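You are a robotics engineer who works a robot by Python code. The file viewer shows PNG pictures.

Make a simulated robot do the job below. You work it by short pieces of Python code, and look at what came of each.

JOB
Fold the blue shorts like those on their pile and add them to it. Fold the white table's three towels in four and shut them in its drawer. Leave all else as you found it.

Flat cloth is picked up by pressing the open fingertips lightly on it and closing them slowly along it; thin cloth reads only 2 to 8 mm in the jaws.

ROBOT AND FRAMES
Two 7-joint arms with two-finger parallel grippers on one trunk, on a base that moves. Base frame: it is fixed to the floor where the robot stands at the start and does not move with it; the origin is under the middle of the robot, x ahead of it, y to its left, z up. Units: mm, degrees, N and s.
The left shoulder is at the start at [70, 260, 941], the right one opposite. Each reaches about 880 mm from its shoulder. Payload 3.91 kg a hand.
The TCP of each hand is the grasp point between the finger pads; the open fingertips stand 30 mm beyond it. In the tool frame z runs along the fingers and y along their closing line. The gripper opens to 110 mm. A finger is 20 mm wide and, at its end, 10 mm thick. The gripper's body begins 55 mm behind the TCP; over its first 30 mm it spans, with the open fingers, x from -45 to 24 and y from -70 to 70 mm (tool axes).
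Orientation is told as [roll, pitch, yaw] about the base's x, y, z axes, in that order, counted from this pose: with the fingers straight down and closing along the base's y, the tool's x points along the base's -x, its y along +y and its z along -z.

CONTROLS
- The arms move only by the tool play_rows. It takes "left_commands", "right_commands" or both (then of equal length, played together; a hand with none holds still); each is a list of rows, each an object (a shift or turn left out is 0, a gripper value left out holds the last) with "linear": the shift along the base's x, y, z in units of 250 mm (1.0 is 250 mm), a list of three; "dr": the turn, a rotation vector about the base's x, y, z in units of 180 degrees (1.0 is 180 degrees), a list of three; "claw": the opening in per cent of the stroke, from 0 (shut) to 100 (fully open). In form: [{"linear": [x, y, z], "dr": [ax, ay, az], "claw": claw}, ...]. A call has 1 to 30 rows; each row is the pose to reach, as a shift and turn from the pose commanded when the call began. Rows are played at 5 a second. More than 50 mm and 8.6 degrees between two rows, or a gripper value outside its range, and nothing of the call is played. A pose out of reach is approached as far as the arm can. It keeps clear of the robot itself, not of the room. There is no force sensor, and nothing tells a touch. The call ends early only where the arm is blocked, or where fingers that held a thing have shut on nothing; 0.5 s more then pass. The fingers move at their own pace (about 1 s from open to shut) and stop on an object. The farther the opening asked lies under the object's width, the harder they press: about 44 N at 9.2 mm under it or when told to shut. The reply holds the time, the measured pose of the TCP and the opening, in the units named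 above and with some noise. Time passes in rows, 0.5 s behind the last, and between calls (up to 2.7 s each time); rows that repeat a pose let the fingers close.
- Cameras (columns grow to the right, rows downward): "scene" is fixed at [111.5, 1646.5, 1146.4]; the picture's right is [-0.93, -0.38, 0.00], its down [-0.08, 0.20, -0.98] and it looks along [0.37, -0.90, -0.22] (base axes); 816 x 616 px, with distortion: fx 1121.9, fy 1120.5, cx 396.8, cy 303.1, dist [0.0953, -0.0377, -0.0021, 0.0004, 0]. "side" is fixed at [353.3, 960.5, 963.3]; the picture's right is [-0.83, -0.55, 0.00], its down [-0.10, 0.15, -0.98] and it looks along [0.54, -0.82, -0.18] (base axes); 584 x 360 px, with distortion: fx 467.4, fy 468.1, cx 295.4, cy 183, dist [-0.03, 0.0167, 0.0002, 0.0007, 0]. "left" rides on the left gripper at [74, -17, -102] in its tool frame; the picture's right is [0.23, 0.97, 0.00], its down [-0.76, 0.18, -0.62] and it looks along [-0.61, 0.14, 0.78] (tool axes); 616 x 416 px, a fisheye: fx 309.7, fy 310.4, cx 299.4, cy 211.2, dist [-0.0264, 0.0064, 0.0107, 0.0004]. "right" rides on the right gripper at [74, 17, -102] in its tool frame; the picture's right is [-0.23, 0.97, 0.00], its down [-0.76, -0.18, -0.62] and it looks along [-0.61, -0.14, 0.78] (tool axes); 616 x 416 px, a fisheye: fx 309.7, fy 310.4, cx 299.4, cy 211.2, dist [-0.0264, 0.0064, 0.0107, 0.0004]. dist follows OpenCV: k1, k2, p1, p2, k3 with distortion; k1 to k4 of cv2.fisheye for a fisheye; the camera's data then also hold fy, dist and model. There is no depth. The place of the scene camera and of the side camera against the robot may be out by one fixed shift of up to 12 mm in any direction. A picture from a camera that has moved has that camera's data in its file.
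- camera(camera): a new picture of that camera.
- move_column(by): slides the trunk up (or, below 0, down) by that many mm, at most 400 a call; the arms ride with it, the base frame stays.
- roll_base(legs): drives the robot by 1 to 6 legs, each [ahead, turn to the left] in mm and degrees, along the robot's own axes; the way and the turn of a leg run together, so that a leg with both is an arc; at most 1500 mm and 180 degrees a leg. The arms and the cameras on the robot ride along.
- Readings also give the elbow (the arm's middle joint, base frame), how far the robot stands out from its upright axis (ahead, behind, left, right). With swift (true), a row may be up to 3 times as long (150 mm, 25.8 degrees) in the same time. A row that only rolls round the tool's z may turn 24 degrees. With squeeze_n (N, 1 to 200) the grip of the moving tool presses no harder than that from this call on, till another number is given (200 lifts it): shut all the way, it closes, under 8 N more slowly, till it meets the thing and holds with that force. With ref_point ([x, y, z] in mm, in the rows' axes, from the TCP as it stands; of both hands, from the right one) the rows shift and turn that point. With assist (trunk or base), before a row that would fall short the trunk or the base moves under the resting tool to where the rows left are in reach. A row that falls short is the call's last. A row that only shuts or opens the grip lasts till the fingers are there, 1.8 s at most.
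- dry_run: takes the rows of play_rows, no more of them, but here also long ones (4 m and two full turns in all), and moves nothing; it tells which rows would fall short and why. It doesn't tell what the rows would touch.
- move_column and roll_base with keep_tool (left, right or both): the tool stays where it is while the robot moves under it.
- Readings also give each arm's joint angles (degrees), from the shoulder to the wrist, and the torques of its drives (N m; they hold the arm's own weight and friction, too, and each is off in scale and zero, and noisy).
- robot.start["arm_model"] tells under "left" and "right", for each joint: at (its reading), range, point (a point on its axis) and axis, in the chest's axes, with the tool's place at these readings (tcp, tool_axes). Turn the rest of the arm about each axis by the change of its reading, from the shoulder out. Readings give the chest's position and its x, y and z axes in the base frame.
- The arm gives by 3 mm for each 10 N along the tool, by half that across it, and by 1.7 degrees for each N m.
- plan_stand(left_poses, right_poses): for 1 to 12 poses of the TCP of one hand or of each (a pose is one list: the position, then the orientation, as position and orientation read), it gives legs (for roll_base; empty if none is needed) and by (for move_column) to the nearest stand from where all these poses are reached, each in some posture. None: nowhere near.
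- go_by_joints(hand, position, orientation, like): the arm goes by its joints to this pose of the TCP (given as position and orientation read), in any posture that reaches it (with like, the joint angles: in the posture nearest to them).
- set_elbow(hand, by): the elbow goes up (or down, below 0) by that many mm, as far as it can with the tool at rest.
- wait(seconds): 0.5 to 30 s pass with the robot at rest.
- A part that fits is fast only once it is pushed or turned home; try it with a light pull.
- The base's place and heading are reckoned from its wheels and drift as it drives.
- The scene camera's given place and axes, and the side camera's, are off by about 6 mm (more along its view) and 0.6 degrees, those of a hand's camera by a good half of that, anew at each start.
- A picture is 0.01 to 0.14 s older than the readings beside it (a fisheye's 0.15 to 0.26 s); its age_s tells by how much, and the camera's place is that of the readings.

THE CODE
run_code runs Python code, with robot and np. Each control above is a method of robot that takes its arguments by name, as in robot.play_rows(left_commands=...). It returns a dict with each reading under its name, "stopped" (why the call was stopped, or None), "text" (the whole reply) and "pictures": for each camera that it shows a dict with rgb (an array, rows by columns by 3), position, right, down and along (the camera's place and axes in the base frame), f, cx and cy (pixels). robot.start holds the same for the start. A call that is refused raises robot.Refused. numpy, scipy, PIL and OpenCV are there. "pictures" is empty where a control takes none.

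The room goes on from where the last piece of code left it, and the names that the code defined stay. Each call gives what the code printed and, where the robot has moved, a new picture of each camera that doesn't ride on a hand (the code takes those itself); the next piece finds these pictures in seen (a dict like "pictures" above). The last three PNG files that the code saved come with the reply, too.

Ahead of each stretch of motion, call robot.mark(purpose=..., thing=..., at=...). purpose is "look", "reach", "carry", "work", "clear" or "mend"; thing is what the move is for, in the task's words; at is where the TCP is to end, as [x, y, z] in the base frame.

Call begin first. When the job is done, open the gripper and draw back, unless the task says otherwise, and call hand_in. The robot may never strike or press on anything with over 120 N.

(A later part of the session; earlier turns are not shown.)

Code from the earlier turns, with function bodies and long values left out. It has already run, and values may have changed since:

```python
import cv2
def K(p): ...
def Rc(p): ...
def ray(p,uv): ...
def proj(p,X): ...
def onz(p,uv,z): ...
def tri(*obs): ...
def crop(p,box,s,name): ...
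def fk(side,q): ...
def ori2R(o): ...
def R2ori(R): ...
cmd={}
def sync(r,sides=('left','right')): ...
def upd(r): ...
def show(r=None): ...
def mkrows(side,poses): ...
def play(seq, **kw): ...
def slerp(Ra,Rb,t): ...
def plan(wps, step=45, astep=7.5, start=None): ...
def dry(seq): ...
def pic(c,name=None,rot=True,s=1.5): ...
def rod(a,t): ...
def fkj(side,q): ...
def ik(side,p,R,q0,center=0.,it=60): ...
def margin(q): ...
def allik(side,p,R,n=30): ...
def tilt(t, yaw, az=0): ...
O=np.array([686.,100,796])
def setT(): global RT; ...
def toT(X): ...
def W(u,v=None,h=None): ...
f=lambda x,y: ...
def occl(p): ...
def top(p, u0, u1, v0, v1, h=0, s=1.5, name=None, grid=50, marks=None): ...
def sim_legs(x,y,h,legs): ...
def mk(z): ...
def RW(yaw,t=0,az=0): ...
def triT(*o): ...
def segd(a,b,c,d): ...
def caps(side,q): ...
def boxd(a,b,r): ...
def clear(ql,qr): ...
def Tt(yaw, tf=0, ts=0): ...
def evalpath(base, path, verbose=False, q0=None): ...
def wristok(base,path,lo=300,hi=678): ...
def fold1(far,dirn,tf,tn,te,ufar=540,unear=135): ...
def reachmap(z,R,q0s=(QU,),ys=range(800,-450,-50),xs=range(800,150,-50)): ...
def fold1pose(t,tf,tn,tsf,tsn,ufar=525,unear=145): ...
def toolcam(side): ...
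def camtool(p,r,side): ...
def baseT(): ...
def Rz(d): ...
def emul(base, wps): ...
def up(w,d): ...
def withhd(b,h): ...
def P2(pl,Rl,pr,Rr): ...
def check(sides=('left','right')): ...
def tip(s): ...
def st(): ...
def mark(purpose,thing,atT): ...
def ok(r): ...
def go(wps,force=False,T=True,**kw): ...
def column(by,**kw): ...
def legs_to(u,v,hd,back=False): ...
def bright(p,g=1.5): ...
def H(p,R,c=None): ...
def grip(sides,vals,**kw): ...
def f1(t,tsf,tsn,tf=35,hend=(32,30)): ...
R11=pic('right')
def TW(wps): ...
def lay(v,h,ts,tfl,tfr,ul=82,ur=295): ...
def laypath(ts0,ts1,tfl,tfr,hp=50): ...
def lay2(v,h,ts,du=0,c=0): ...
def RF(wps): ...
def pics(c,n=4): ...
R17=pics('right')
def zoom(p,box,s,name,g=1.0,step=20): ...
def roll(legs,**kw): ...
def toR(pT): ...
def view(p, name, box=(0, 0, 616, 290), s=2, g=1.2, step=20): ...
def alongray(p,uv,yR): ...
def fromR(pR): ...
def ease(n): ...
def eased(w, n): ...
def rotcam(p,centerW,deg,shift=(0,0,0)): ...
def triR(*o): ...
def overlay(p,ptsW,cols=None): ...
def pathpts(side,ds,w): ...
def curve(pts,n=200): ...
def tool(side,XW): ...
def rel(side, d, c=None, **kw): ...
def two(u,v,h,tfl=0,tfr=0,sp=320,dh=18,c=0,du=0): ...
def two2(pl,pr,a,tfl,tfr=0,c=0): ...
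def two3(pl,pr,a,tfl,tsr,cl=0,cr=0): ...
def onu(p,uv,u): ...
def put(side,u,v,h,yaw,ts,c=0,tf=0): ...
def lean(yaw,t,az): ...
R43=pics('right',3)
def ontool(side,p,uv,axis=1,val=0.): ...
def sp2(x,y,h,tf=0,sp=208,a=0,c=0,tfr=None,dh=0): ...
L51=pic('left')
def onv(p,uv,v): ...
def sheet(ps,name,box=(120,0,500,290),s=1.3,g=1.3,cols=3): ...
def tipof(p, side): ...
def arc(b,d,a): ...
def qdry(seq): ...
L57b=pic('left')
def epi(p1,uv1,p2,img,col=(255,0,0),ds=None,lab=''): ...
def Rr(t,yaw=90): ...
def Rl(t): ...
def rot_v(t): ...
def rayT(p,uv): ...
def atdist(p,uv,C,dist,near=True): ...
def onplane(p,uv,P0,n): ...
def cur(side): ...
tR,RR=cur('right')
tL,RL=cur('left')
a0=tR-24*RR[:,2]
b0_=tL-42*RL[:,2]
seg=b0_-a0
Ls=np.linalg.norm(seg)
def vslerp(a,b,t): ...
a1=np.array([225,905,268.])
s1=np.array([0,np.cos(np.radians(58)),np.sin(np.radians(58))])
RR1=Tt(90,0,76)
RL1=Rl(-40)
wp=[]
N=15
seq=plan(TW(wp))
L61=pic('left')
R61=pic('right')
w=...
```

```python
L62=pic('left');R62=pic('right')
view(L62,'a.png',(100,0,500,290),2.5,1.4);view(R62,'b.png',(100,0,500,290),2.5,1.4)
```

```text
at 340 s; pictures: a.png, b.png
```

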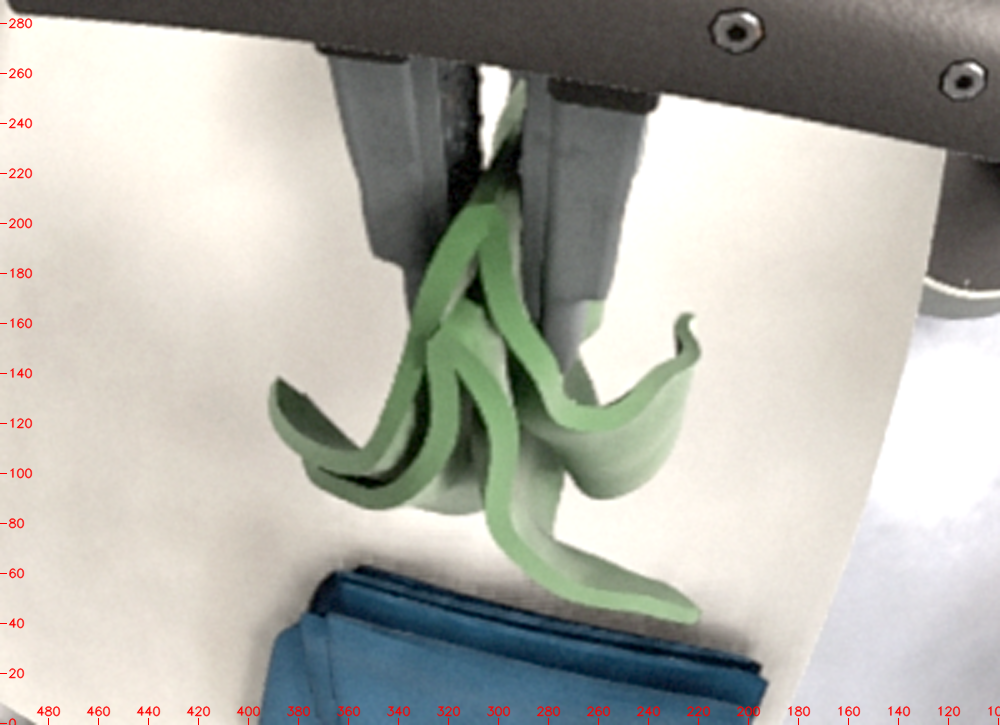

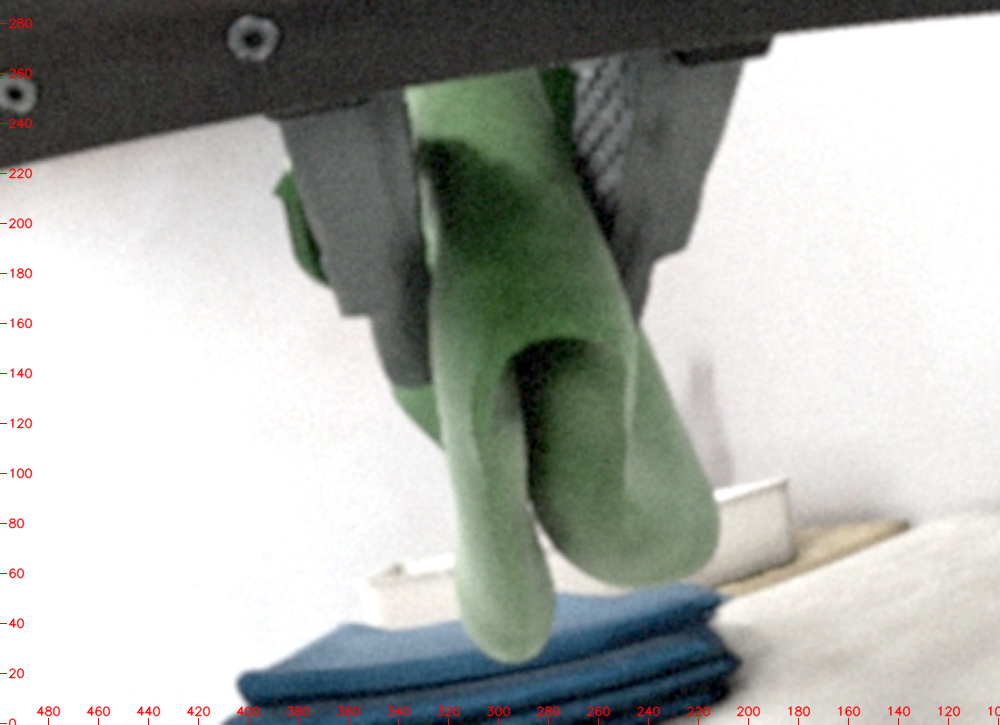

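```python
r=go([{'right':(None,None,0)}]);st()
R63=pic('right');view(R63,'a.png',(150,0,450,290),3,1.5,step=10)
tR,RR=cur('right');tL,RL=cur('left');print(tR,tL,np.linalg.norm(tR-tL))
for uv,xx in (((290,200),10),((290,220),10),((285,160),25),((285,160),30)): print(uv,ontool('right',R63,uv,0,xx).round())
```

```text
1 rows; every row is in reach
t 340.9 baseT [-300.   761.2    0.2  446. ] stopped None
  left tip [225.1 972.  299.5] w 9.0 q [ 129.  -12. -143.   92.  -76.   37.   76.] tq [26.73, 7.46, 2.04, -4.17, -1.75, -0.3, 0.06]
  right tip [224.7 937.  177.9] w 10.7 q [ 68.  14. -92.  85. -11.  13.  64.] tq [23.66, -0.31, 9.55, -0.56, 1.64, 0.55, 0.2]
[225. 936. 178.] [225.  972.3 300.3] 127.59260195216012
(290, 200) [ 10.  -1. -43.]
(290, 220) [ 10.  -1. -54.]
(285, 160) [ 25.   1. -40.]
(285, 160) [ 30.   3. -50.]
at 341 s; pictures: scene, side, a.png
```

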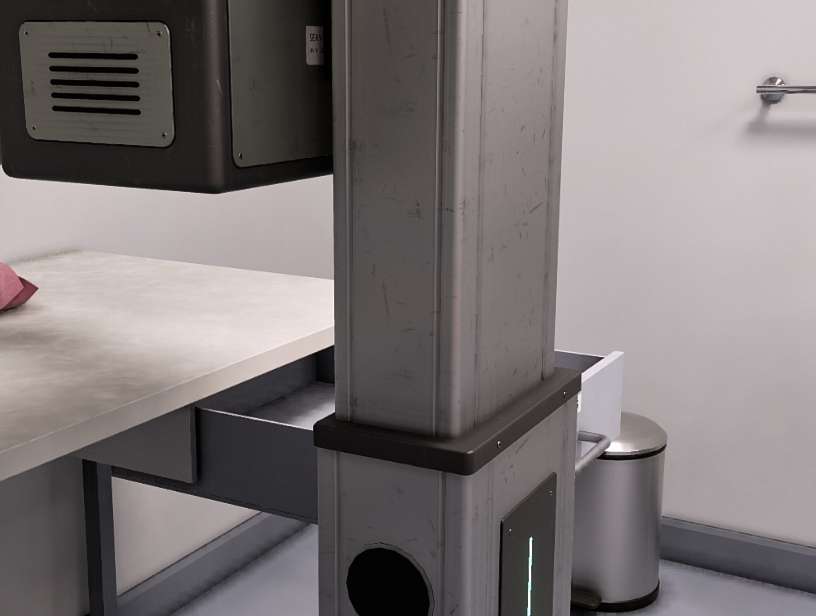

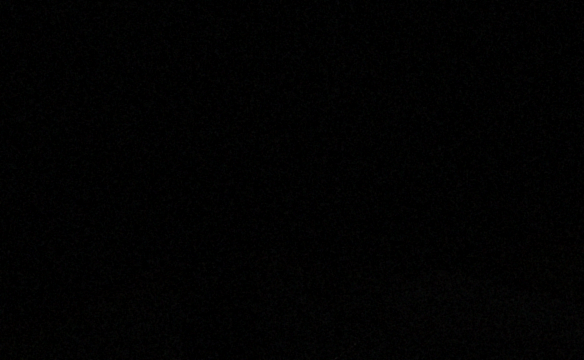

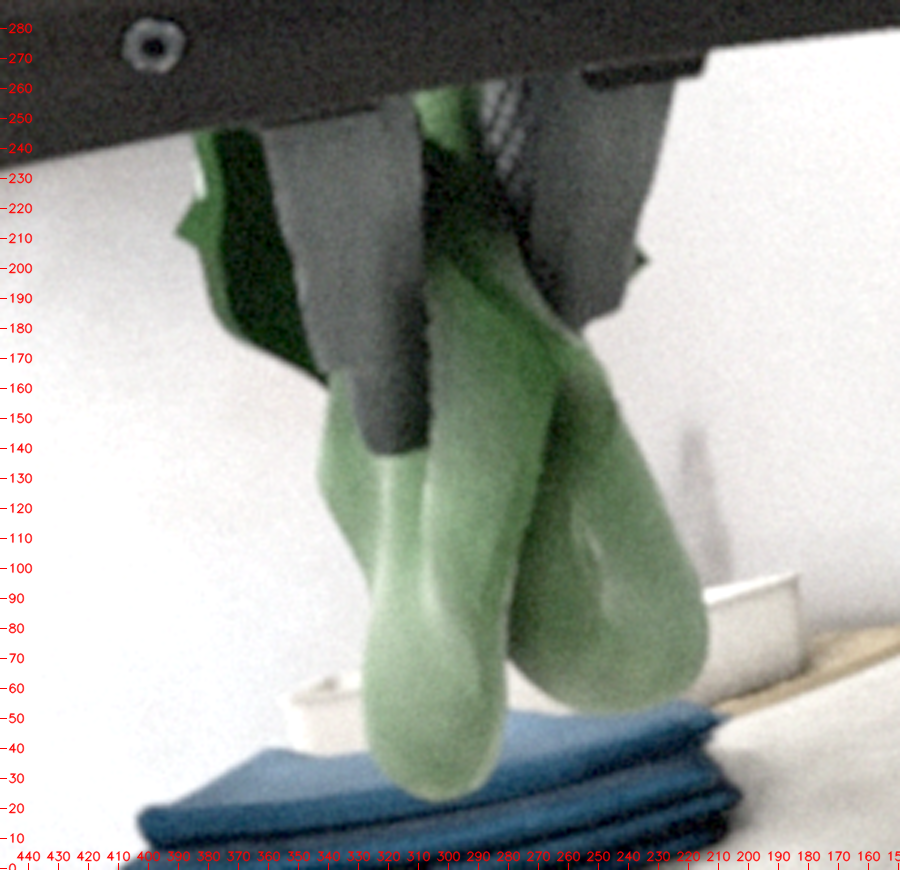

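```python
def crop(p,C,half=70,s=7,g=1.3):
    c=proj(p,W(C)).ravel().astype(int);box=(max(c[0]-half,0),max(c[1]-half//2-10,0),c[0]+half,c[1]+half//2+10);return box
names=[k for k,v in dict(globals()).items() if isinstance(v,dict) and 'rgb' in v and 'position' in v and v['rgb'].shape[1]==616]
res=[]
for k in names:
    p=globals()[k];im=p['rgb'].astype(int);m=(im[...,0]>im[...,1]+35)&(im[...,2]>im[...,1]+3)
    if m.sum()>1200: res.append((int(m.sum()),k,toT(p['position']).round().tolist()))
for x in sorted(res,reverse=True)[:14]: print(x)
view(L51,'a.png',(350,170,450,250),9,1.4,step=10);view(L57b,'b.png',(355,55,465,130),9,1.4,step=10)
```

```text
(7519, 'R11', [292.0, 537.0, 354.0])
(5307, 'L10', [515.0, 725.0, 205.0])
(4594, 'R54', [318.0, 703.0, 262.0])
(3974, 'L17', [418.0, 764.0, 429.0])
(3946, 'R43', [230.0, 54.0, 336.0])
(3321, 'R17', [180.0, 237.0, 430.0])
(3175, 'L7', [526.0, 931.0, 271.0])
(3004, 'L22b', [354.0, 825.0, 220.0])
(2960, 'L22r', [528.0, 669.0, 220.0])
(2960, 'L22', [354.0, 825.0, 220.0])
(2785, 'R30', [461.0, 666.0, 255.0])
(2695, 'L8', [529.0, 746.0, 214.0])
(2686, 'R21', [159.0, 403.0, 671.0])
(2556, 'L47', [404.0, 817.0, 346.0])
at 341 s; pictures: a.png, b.png
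```

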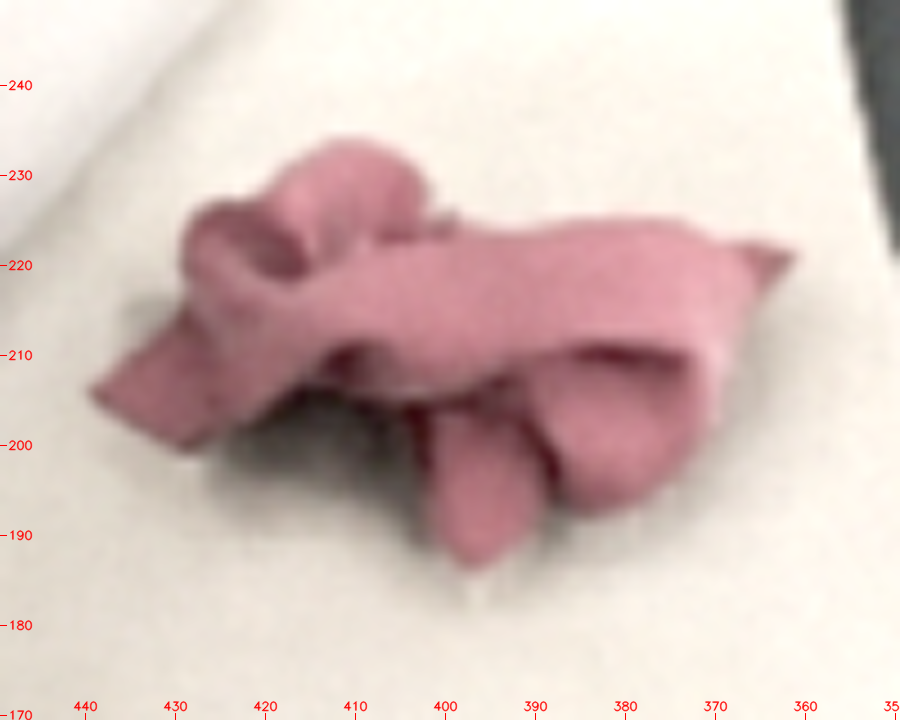

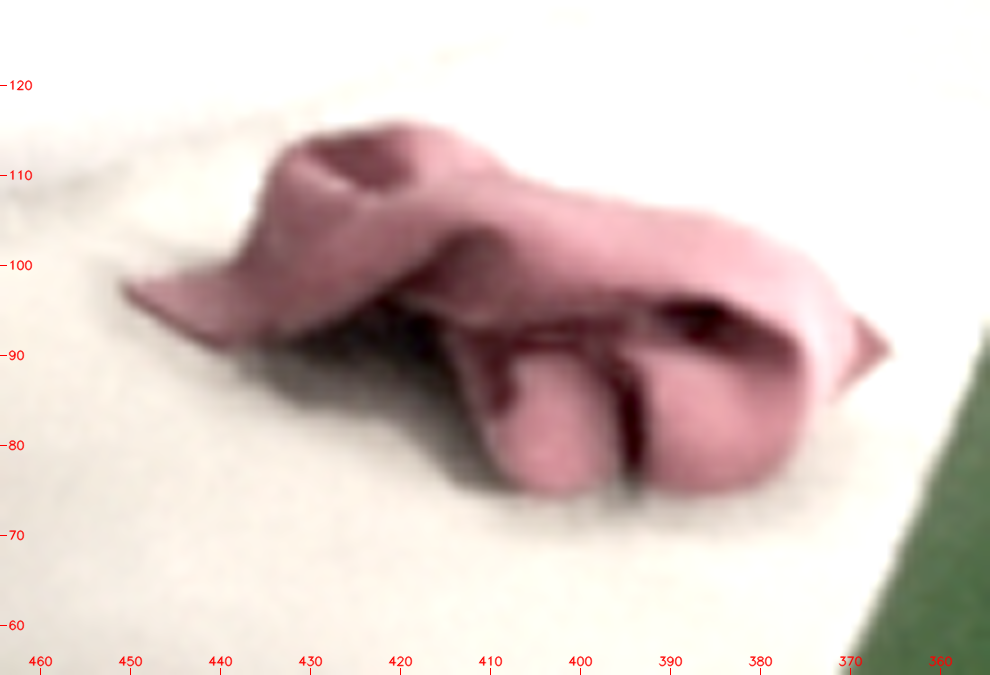

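```python
def pinkcrop(p,name,s=4,g=1.3):
    im=p['rgb'].astype(int);m=((im[...,0]>im[...,1]+30)&(im[...,2]>im[...,1]+3)).astype(np.uint8)
    n,lab,stt,_=cv2.connectedComponentsWithStats(m);i=1+np.argmax(stt[1:,4]);x,y,w,h=stt[i,:4]
    box=(max(x-20,0),max(y-20,0),min(x+w+20,616),min(y+h+20,416));view(p,name,box,min(1000/(box[2]-box[0]),800/(box[3]-box[1])),g,step=10)
pinkcrop(R11,'a.png');pinkcrop(R43,'b.png');pinkcrop(R17,'c.png')
```

```text
at 341 s; pictures: a.png, b.png, c.png
```

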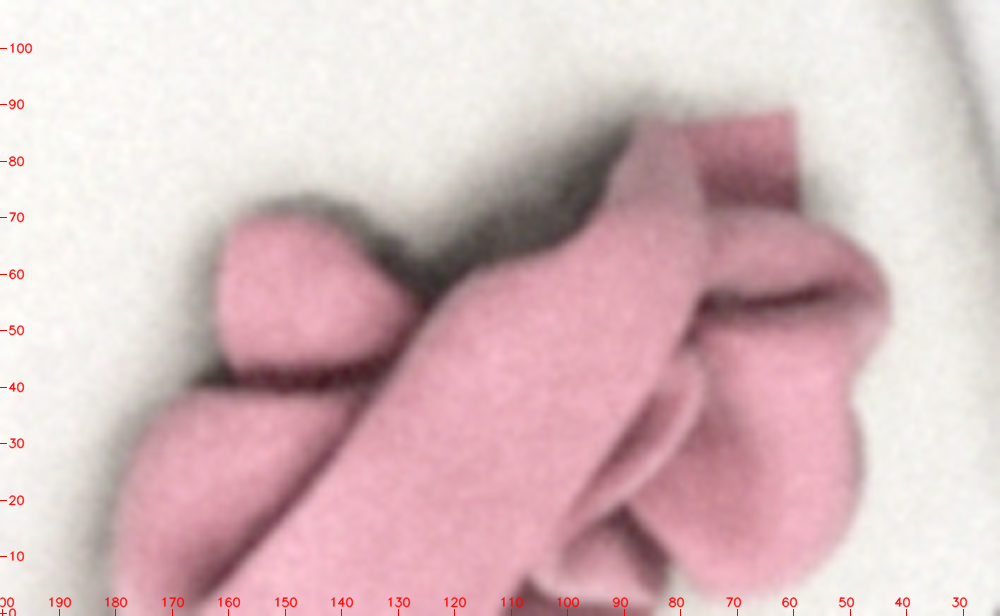

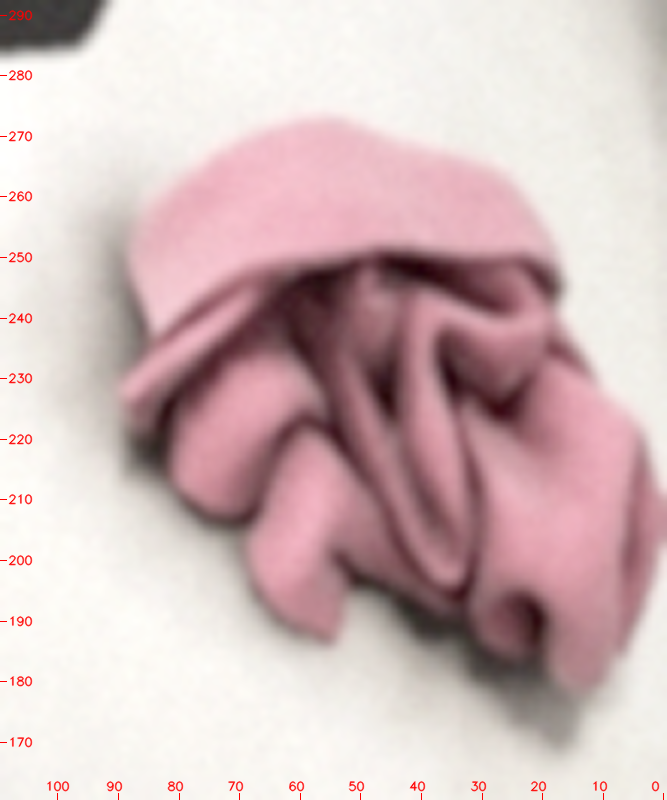

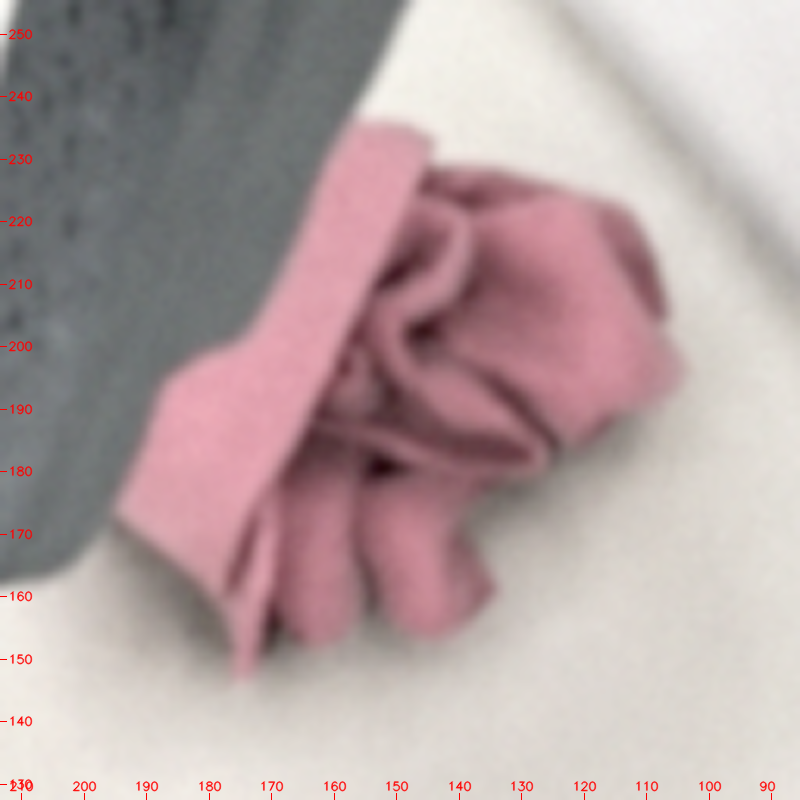

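```python
tR,RR=cur('right');tL,RL=cur('left');D=np.linalg.norm(tR-tL)
def pair(u,v,h,a=0,tf=0,c=0,sp=127,ll=5,lr=8):
    # two tips on a line; a: heading of the pair (0: left hand at +v); tf: fingers lean along the heading
    R=Rz(a);ctr=np.array([u,v,h]);Ry=lambda t:rod(np.array([0,-1.,0]),np.radians(t))
    return {'left':H(ctr+R@[0,sp/2,0],R@Ry(tf)@Tt(-90,0,-ll),c),'right':H(ctr+R@[0,-sp/2,0],R@Ry(tf)@Tt(90,0,lr),c)}
c0=(tR+tL)/2;c1=np.array([250,761,200.]);s0=tL-tR;lev=[];N=12
for i in range(1,N+1):
    t=i/N;c=c0*(1-t)+c1*t;s=vslerp(s0,np.array([0,1.,0]),t)*(D*(1-t)+127*t)
    lev.append({'left':H(c+s/2,slerp(RL,Tt(-90,0,-10),t),0),'right':H(c-s/2,slerp(RR,Tt(90,0,8),t),0),'astep':8.5})
print(qdry(plan(TW(lev))))
for B in ((-195,735,-90,446),(-195,735,-82,446),(-195,735,-90,400)):
    dr=[pair(-188,150,120,-90),pair(-188,150,40,-90),pair(-188,115,-35,-90),pair(-188,165,-62,-90,6),pair(-188,200,-117,-90,12),pair(-188,275,-108,-90,8,26),pair(-188,300,100,-90,0,30)]
    seq=plan(TW([lev[5],lev[-1]])+emul(B,dr),step=110,astep=20);print(B,len(seq['left']),qdry(seq)[:400])
```

```text
every row is in reach
(-195, 735, -90, 446) 16 every row is in reach
(-195, 735, -82, 446) 17 every row is in reach
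(-195, 735, -90, 400) 16 every row is in reach
at 341 s; pictures: scene, side
```

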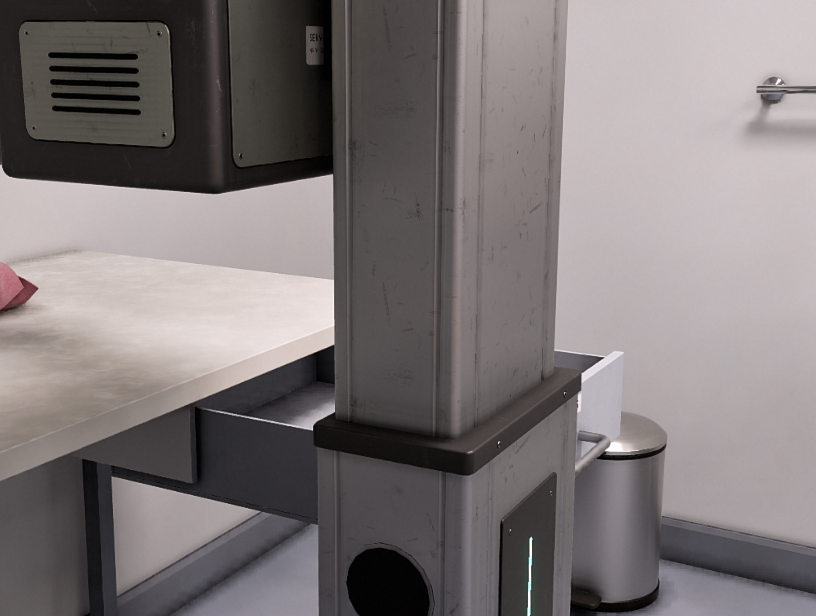

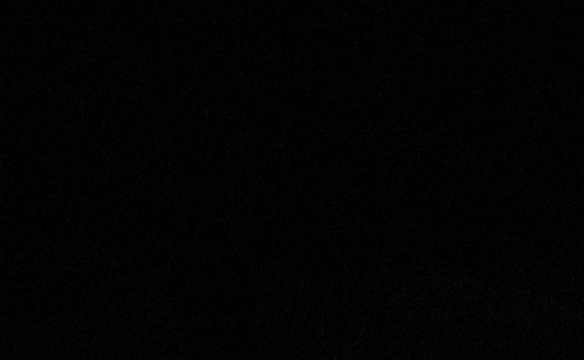

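```python
mark('carry','green towel',[250,761,230])
r=go(lev);st()
```

```text
12 rows; every row is in reach
t 343.9 baseT [-300.1  762.1    0.2  445. ] stopped None
  left tip [250.7 823.6 200.6] w 9.0 q [ 112.   11. -120.   93.  -52.   22.   85.] tq [28.17, 3.76, 6.2, -2.66, -0.66, -0.37, -0.1]
  right tip [249.6 698.8 199.8] w 10.6 q [ 107.   12. -110.   91.  -65.   18.   81.] tq [25.87, 3.37, 6.81, -5.9, -0.78, 0.06, 0.15]
at 344 s; pictures: scene, side
```

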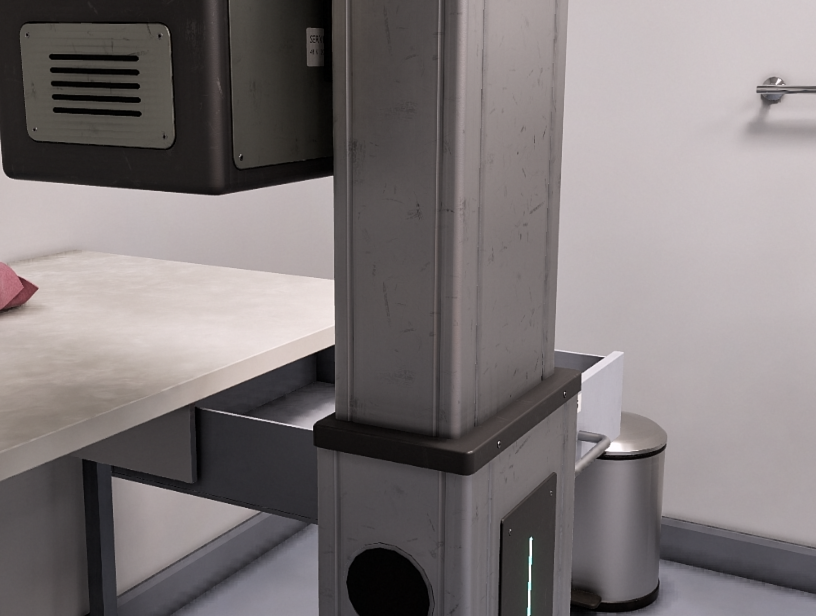

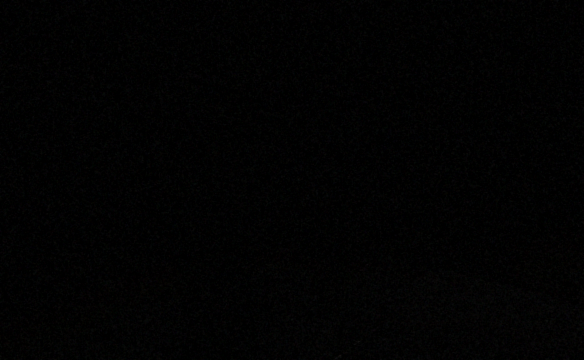

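```python
L64=pic('left');R64=pic('right')
view(L64,'a.png',(100,0,500,290),2.5,1.4);view(R64,'b.png',(100,0,500,290),2.5,1.4)
```

```text
at 346 s; pictures: a.png, b.png
```

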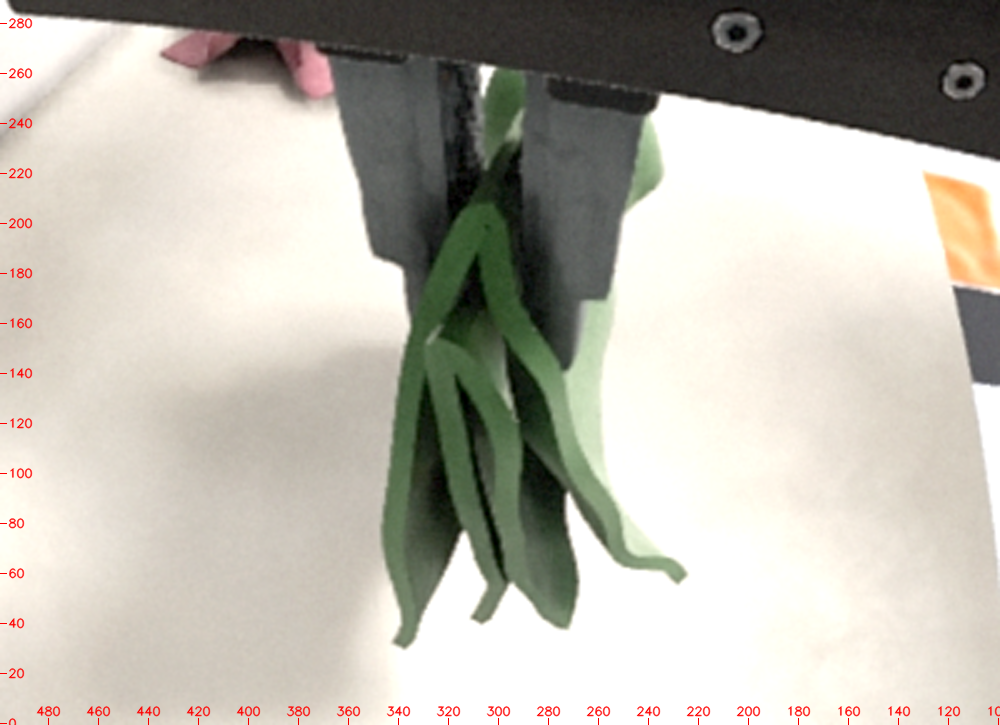

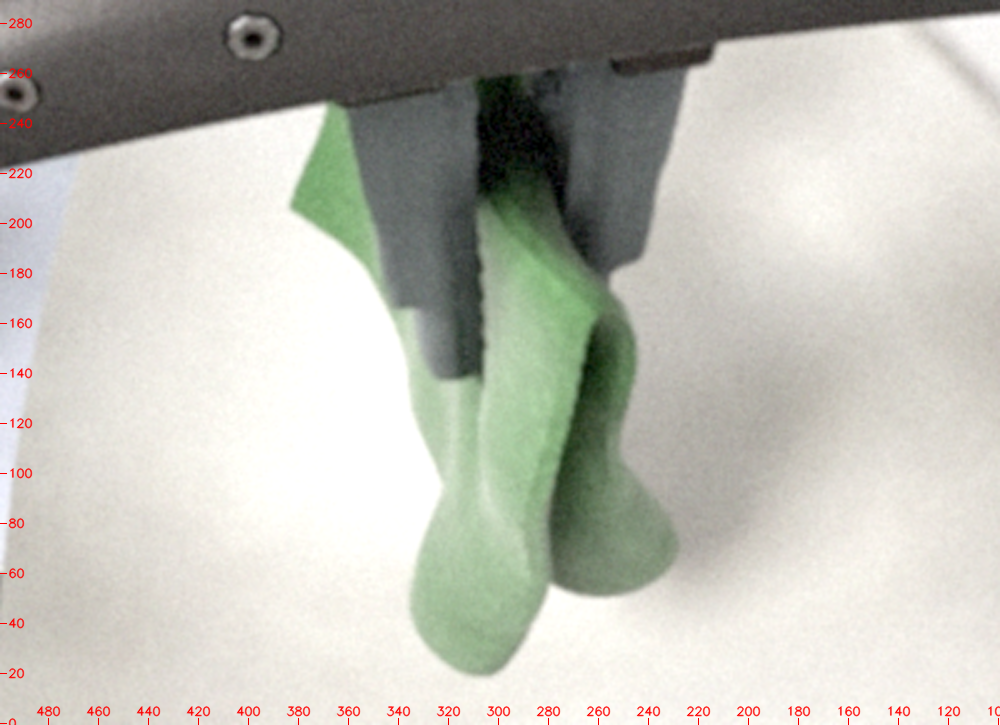

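```python
mark('carry','green towel',[-150,185,230])
r=roll([(72,0),(48,-86)]);st()
L65=pic('left');R65=pic('right')
view(L65,'a.png',(0,0,616,290),1.8,1.2);view(R65,'b.png',(0,0,616,290),1.8,1.2)
```

```text
t 351.6 baseT [-196.3  732.1  -84.2  445. ] stopped None
  left tip [-80.9 189.8 200.2] w 8.9 q [ 112.   11. -120.   93.  -52.   22.   86.] tq [28.63, 1.67, 7.3, -2.75, 0.09, -0.12, -0.54]
  right tip [-205.3  178.6  199.8] w 10.3 q [ 107.   12. -110.   90.  -65.   18.   80.] tq [25.29, 3.05, 7.77, -5.86, -0.1, 0.02, 0.31]
at 352 s; pictures: scene, side, a.png, b.png
```

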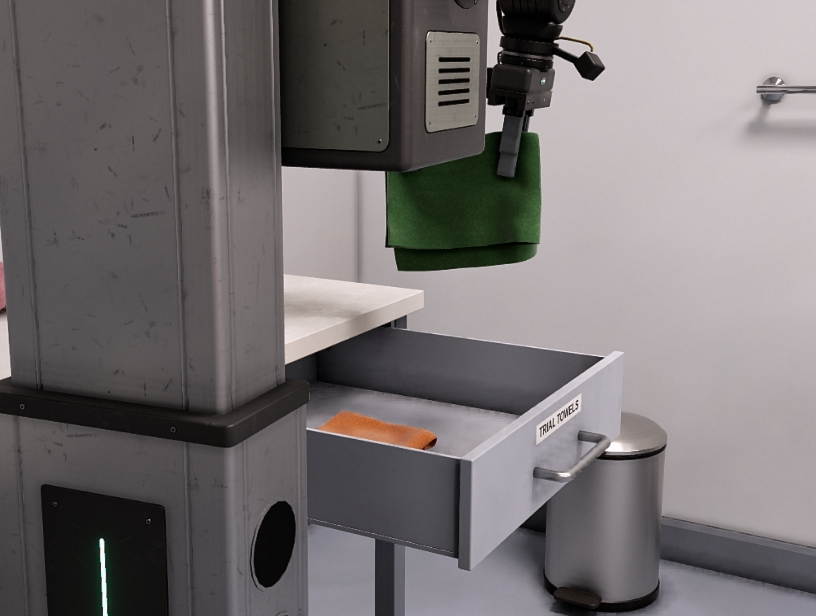

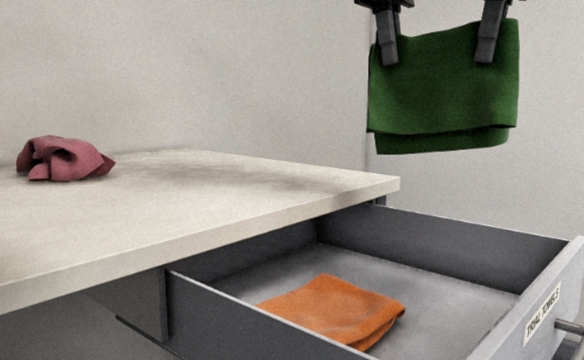

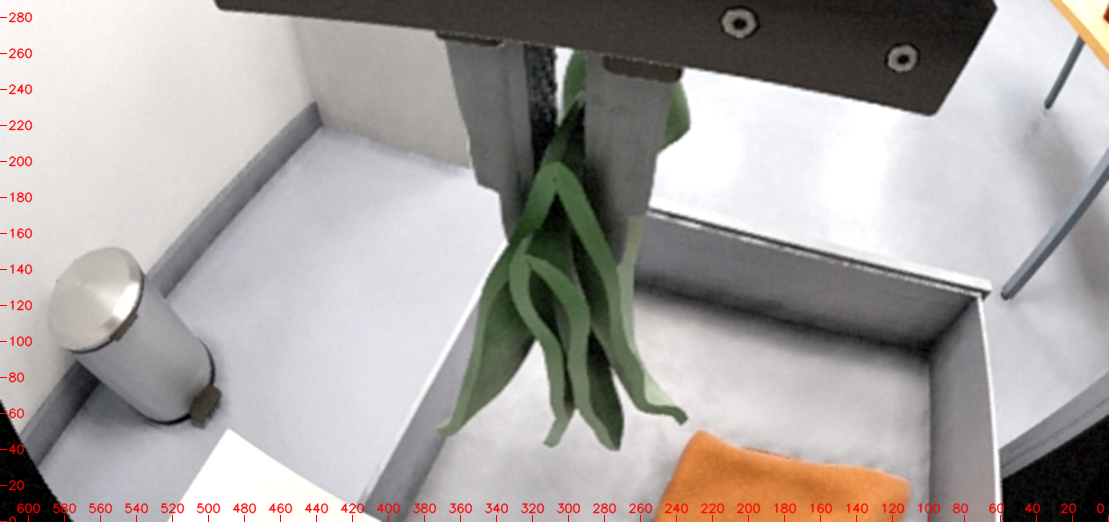

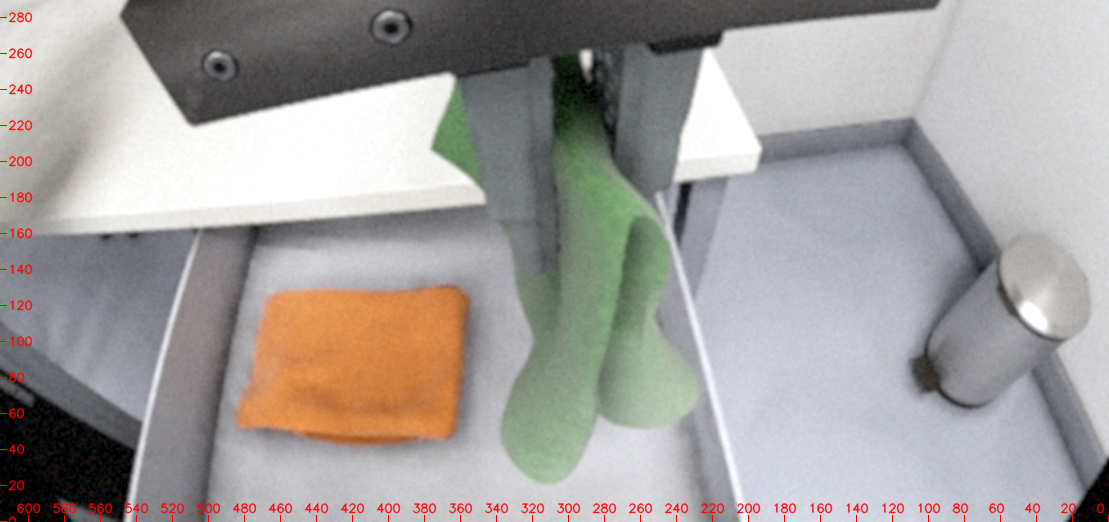

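```python
top(R65,-360,80,20,580,-43,1.7,'a.png');top(L65,-360,80,20,580,-43,1.7,'b.png');top(R65,-360,80,20,580,-128,1.7,'c.png')
D65=seen['side'];S65=seen['scene']
print('table corner',toT(onz(R65,[193,207],O[2])).round(),toT(onz(L65,[489,51],O[2])).round())
```

```text
table corner [ 2. -3.  0.] [3. 4. 0.]
at 352 s; pictures: a.png, b.png, c.png
```

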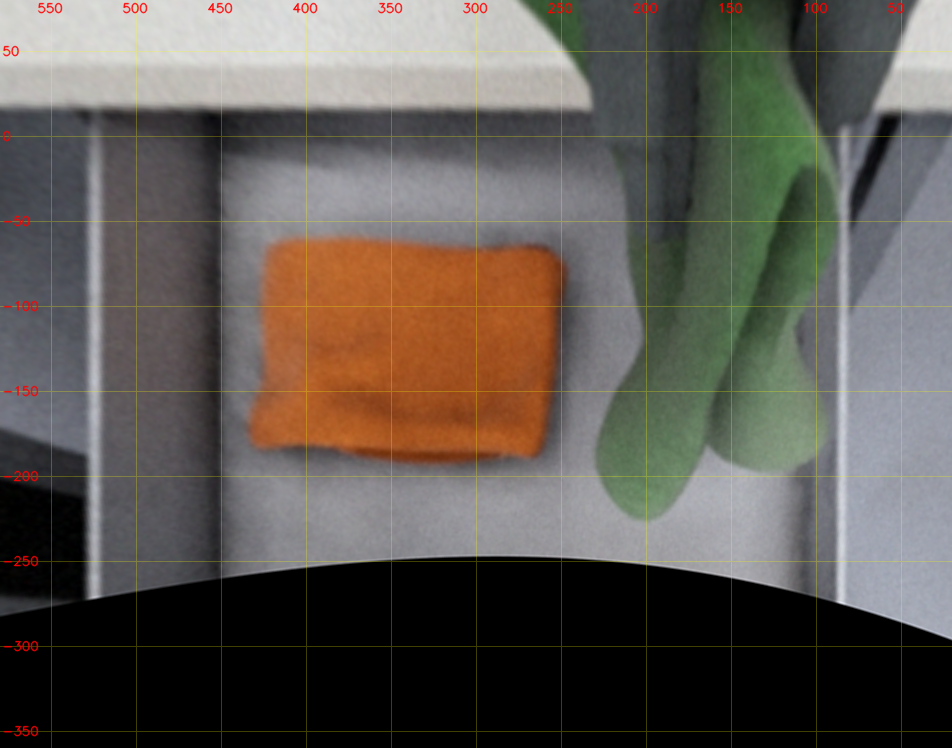

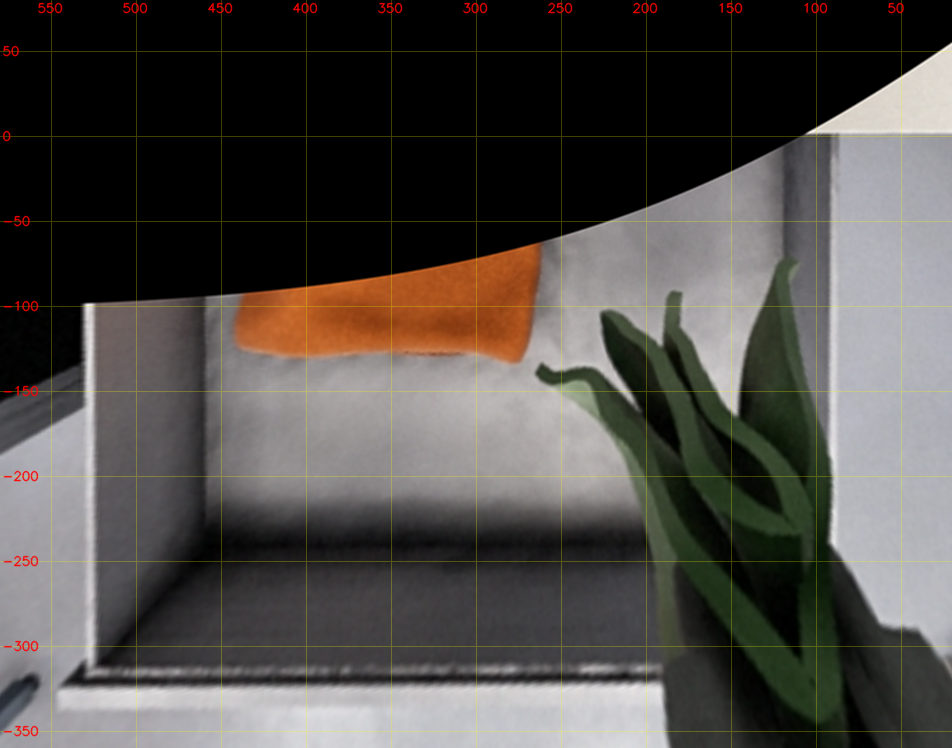

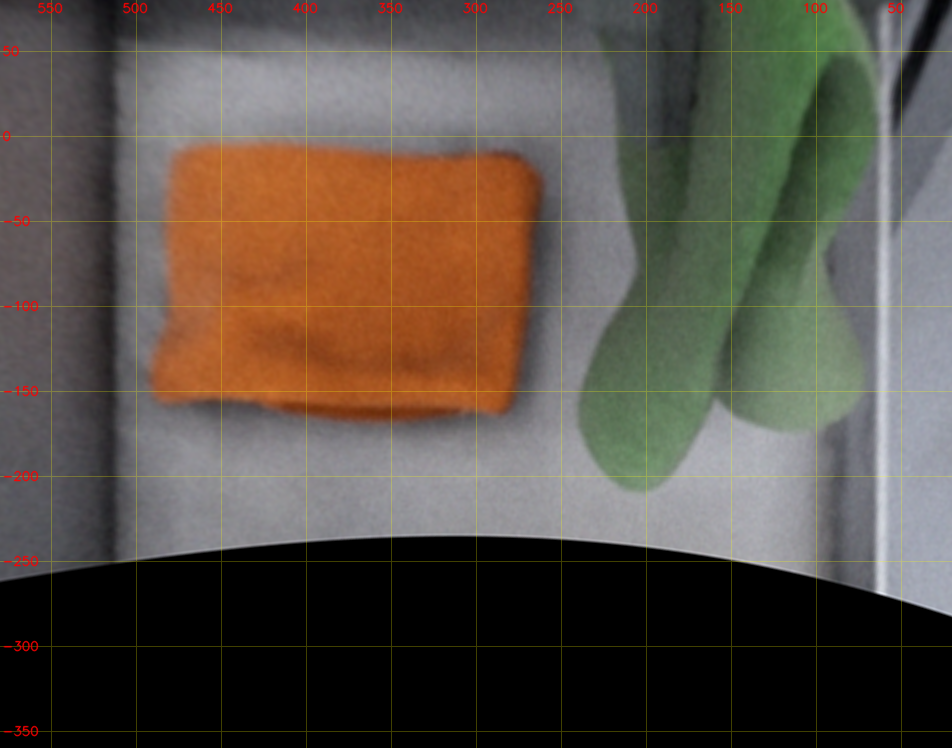

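```python
uc=-184;P=lambda v,h,tf=0,c=0,**k:dict(pair(uc,v,h,-90,tf,c,sp=126,ll=6),**k)
dn=[P(300,70,step=35),P(335,0,step=25),P(318,-28,step=16),P(270,-48,step=16),P(215,-78,step=16),P(174,-115,step=14)]
rest=[P(172,-115,0,24,n=2),P(124,-113,9,24,step=12),P(126,-60,9,24,step=25),P(170,110,0,30,step=40)]
print(qdry(plan(TW(dn+rest),step=100)[:0] if False else plan(TW([dict(w,step=100,n=1) for w in dn+rest]))))
mark('carry','green towel',[uc,174,-85])
r=go(dn);st()
L66=pic('left');R66=pic('right')
sheet([L66,R66],'a.png',(60,0,560,290),1.5,1.2,2)
```

```text
every row is in reach
25 rows; every row is in reach
t 357.1 baseT [-196.5  732.1  -84.2  444.6] stopped None
  left tip [-122.2  174.8 -113.4] w 8.9 q [  72.   -8. -126.   45.  -48.   13.   57.] tq [27.29, -1.34, 3.57, -1.77, -0.62, -0.58, -0.53]
  right tip [-247.   176.  -114.8] w 10.3 q [  74.    9. -122.   65.  -45.    2.   66.] tq [24.53, 2.94, 5.38, -4.09, -0.33, -0.34, 0.31]
at 357 s; pictures: scene, side, a.png
```

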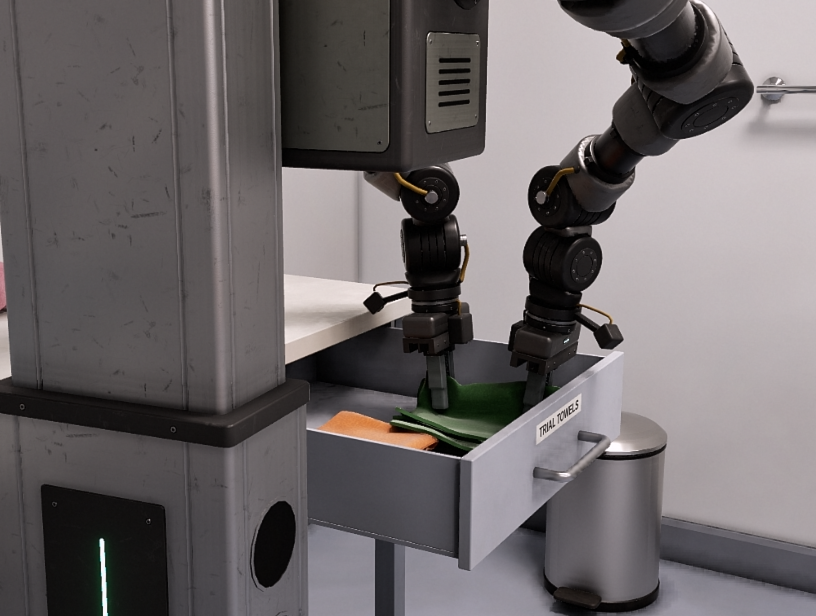

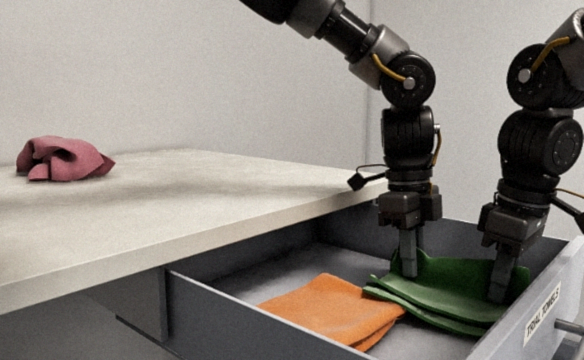

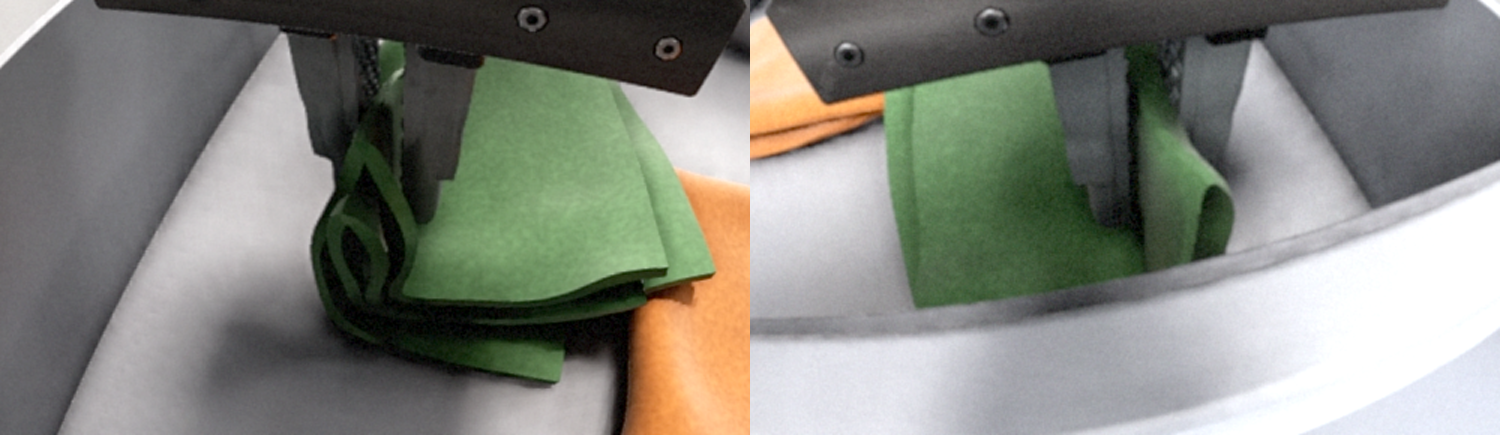

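```python
D66=seen['side']
view(L66,'a.png',(60,10,380,240),3.3,1.5,step=10);zoom(D66,(345,235,545,350),5,'b.png',1.8,step=10)
for nm,uv,h in (('top',(116,111),-108),('2nd',(130,91),-114),('3rd',(84,108),-116),('bot',(187,38),-142)):
    print(nm,[toT(onz(L66,uv,O[2]+h+d)).round().tolist() for d in(-6,0,6)])
print(toT(onz(R66,[[449,87],[468,180],[452,180]],O[2]-126)).round())
top(R66,-330,-60,60,330,-126,3,'c.png',grid=20)
```

```text
top [[-109.0, 272.0, -114.0], [-105.0, 268.0, -108.0], [-102.0, 264.0, -102.0]]
2nd [[-100.0, 266.0, -120.0], [-97.0, 263.0, -114.0], [-94.0, 259.0, -108.0]]
3rd [[-114.0, 300.0, -122.0], [-110.0, 295.0, -116.0], [-106.0, 290.0, -110.0]]
bot [[-78.0, 246.0, -148.0], [-77.0, 244.0, -142.0], [-75.0, 242.0, -136.0]]
[[-270.  257. -126.]
 [-202.  277. -126.]
 [-205.  265. -126.]]
at 357 s; pictures: a.png, b.png, c.png
```

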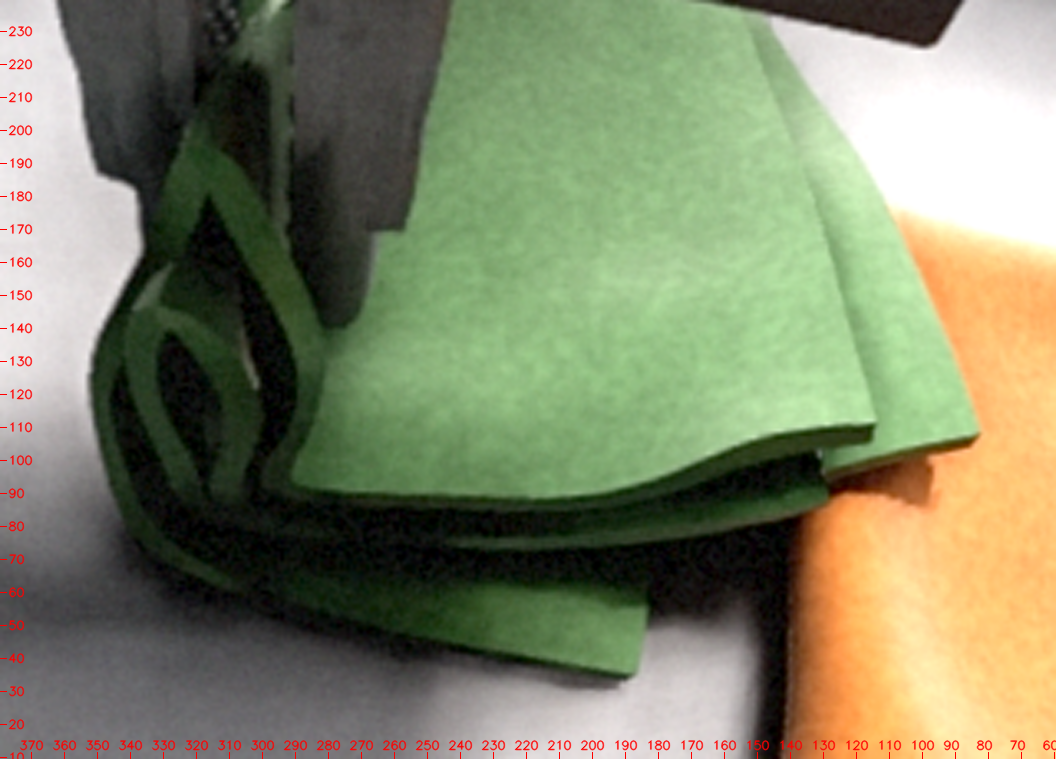

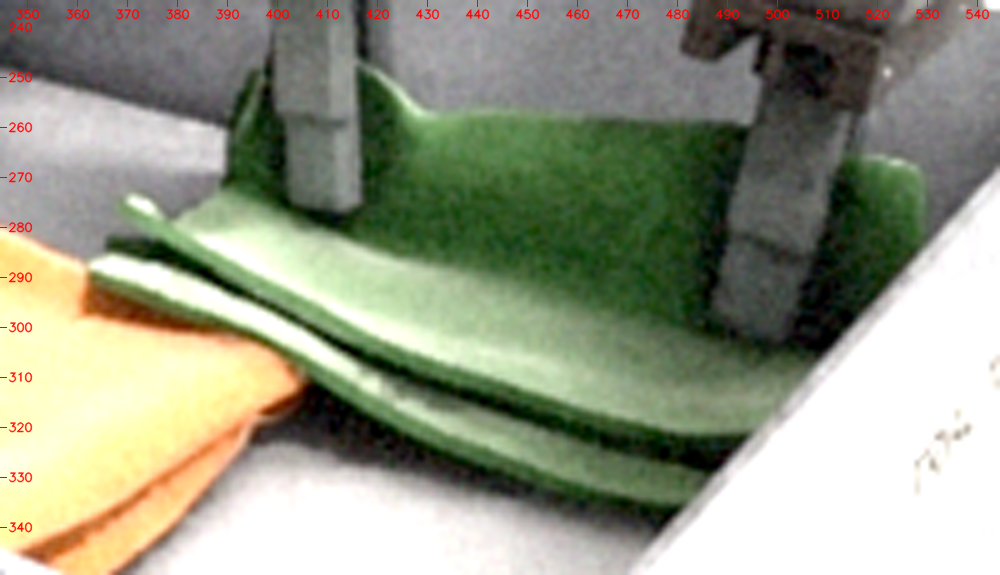

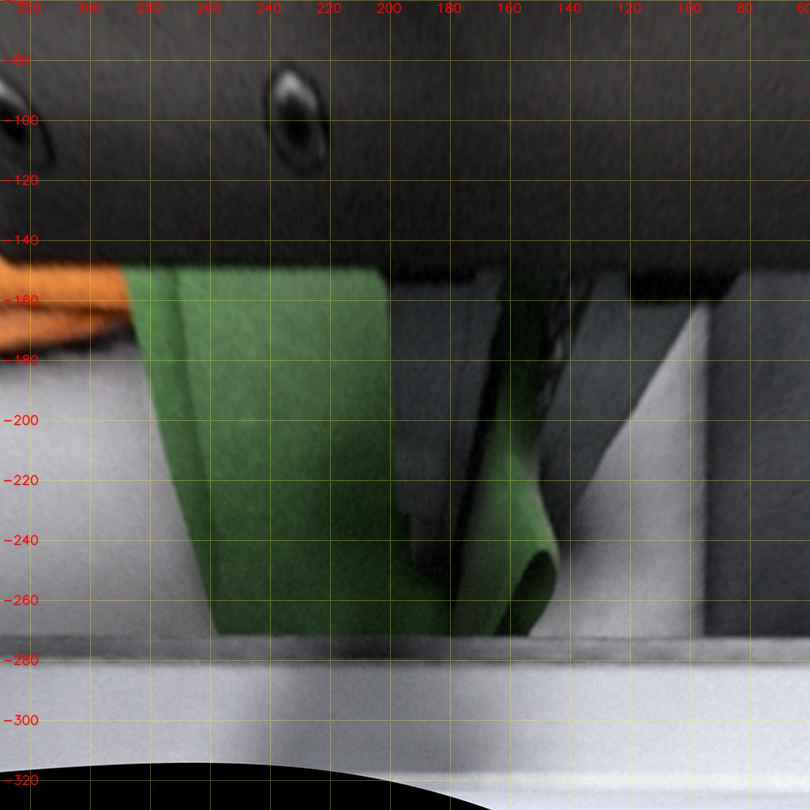

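```python
def pair2(vl,vr,h,tf=0,c=0,**k):
    a=pair(uc,vl,h,-90,tf,c,sp=125,ll=6);b=pair(uc,vr,h,-90,tf,c,sp=125,ll=6);return dict(left=a['left'],right=b['right'],**k)
mark('carry','green towel',[uc,158,-92])
r=go([pair2(170,174,-122,2,n=1),pair2(150,165,-122,5,n=3)]);st()
L67=pic('left');R67=pic('right')
view(L67,'a.png',(60,10,380,240),3.3,1.5,step=10);view(R67,'b.png',(100,40,500,280),2.5,1.3)
```

```text
4 rows; every row is in reach
t 358.4 baseT [-196.5  733.8  -84.2  444.5] stopped None
  left tip [-122.6  152.8 -119. ] w 9.0 q [  71.   -9. -127.   42.  -45.   10.   56.] tq [27.19, 0.84, 3.29, -2.22, -0.18, -1.11, -0.41]
  right tip [-246.4  167.8 -119.6] w 10.4 q [  74.    9. -123.   67.  -42.   -4.   67.] tq [22.36, 2.38, 4.25, -4.86, -0.36, -0.4, 0.08]
at 358 s; pictures: scene, side, a.png, b.png
```

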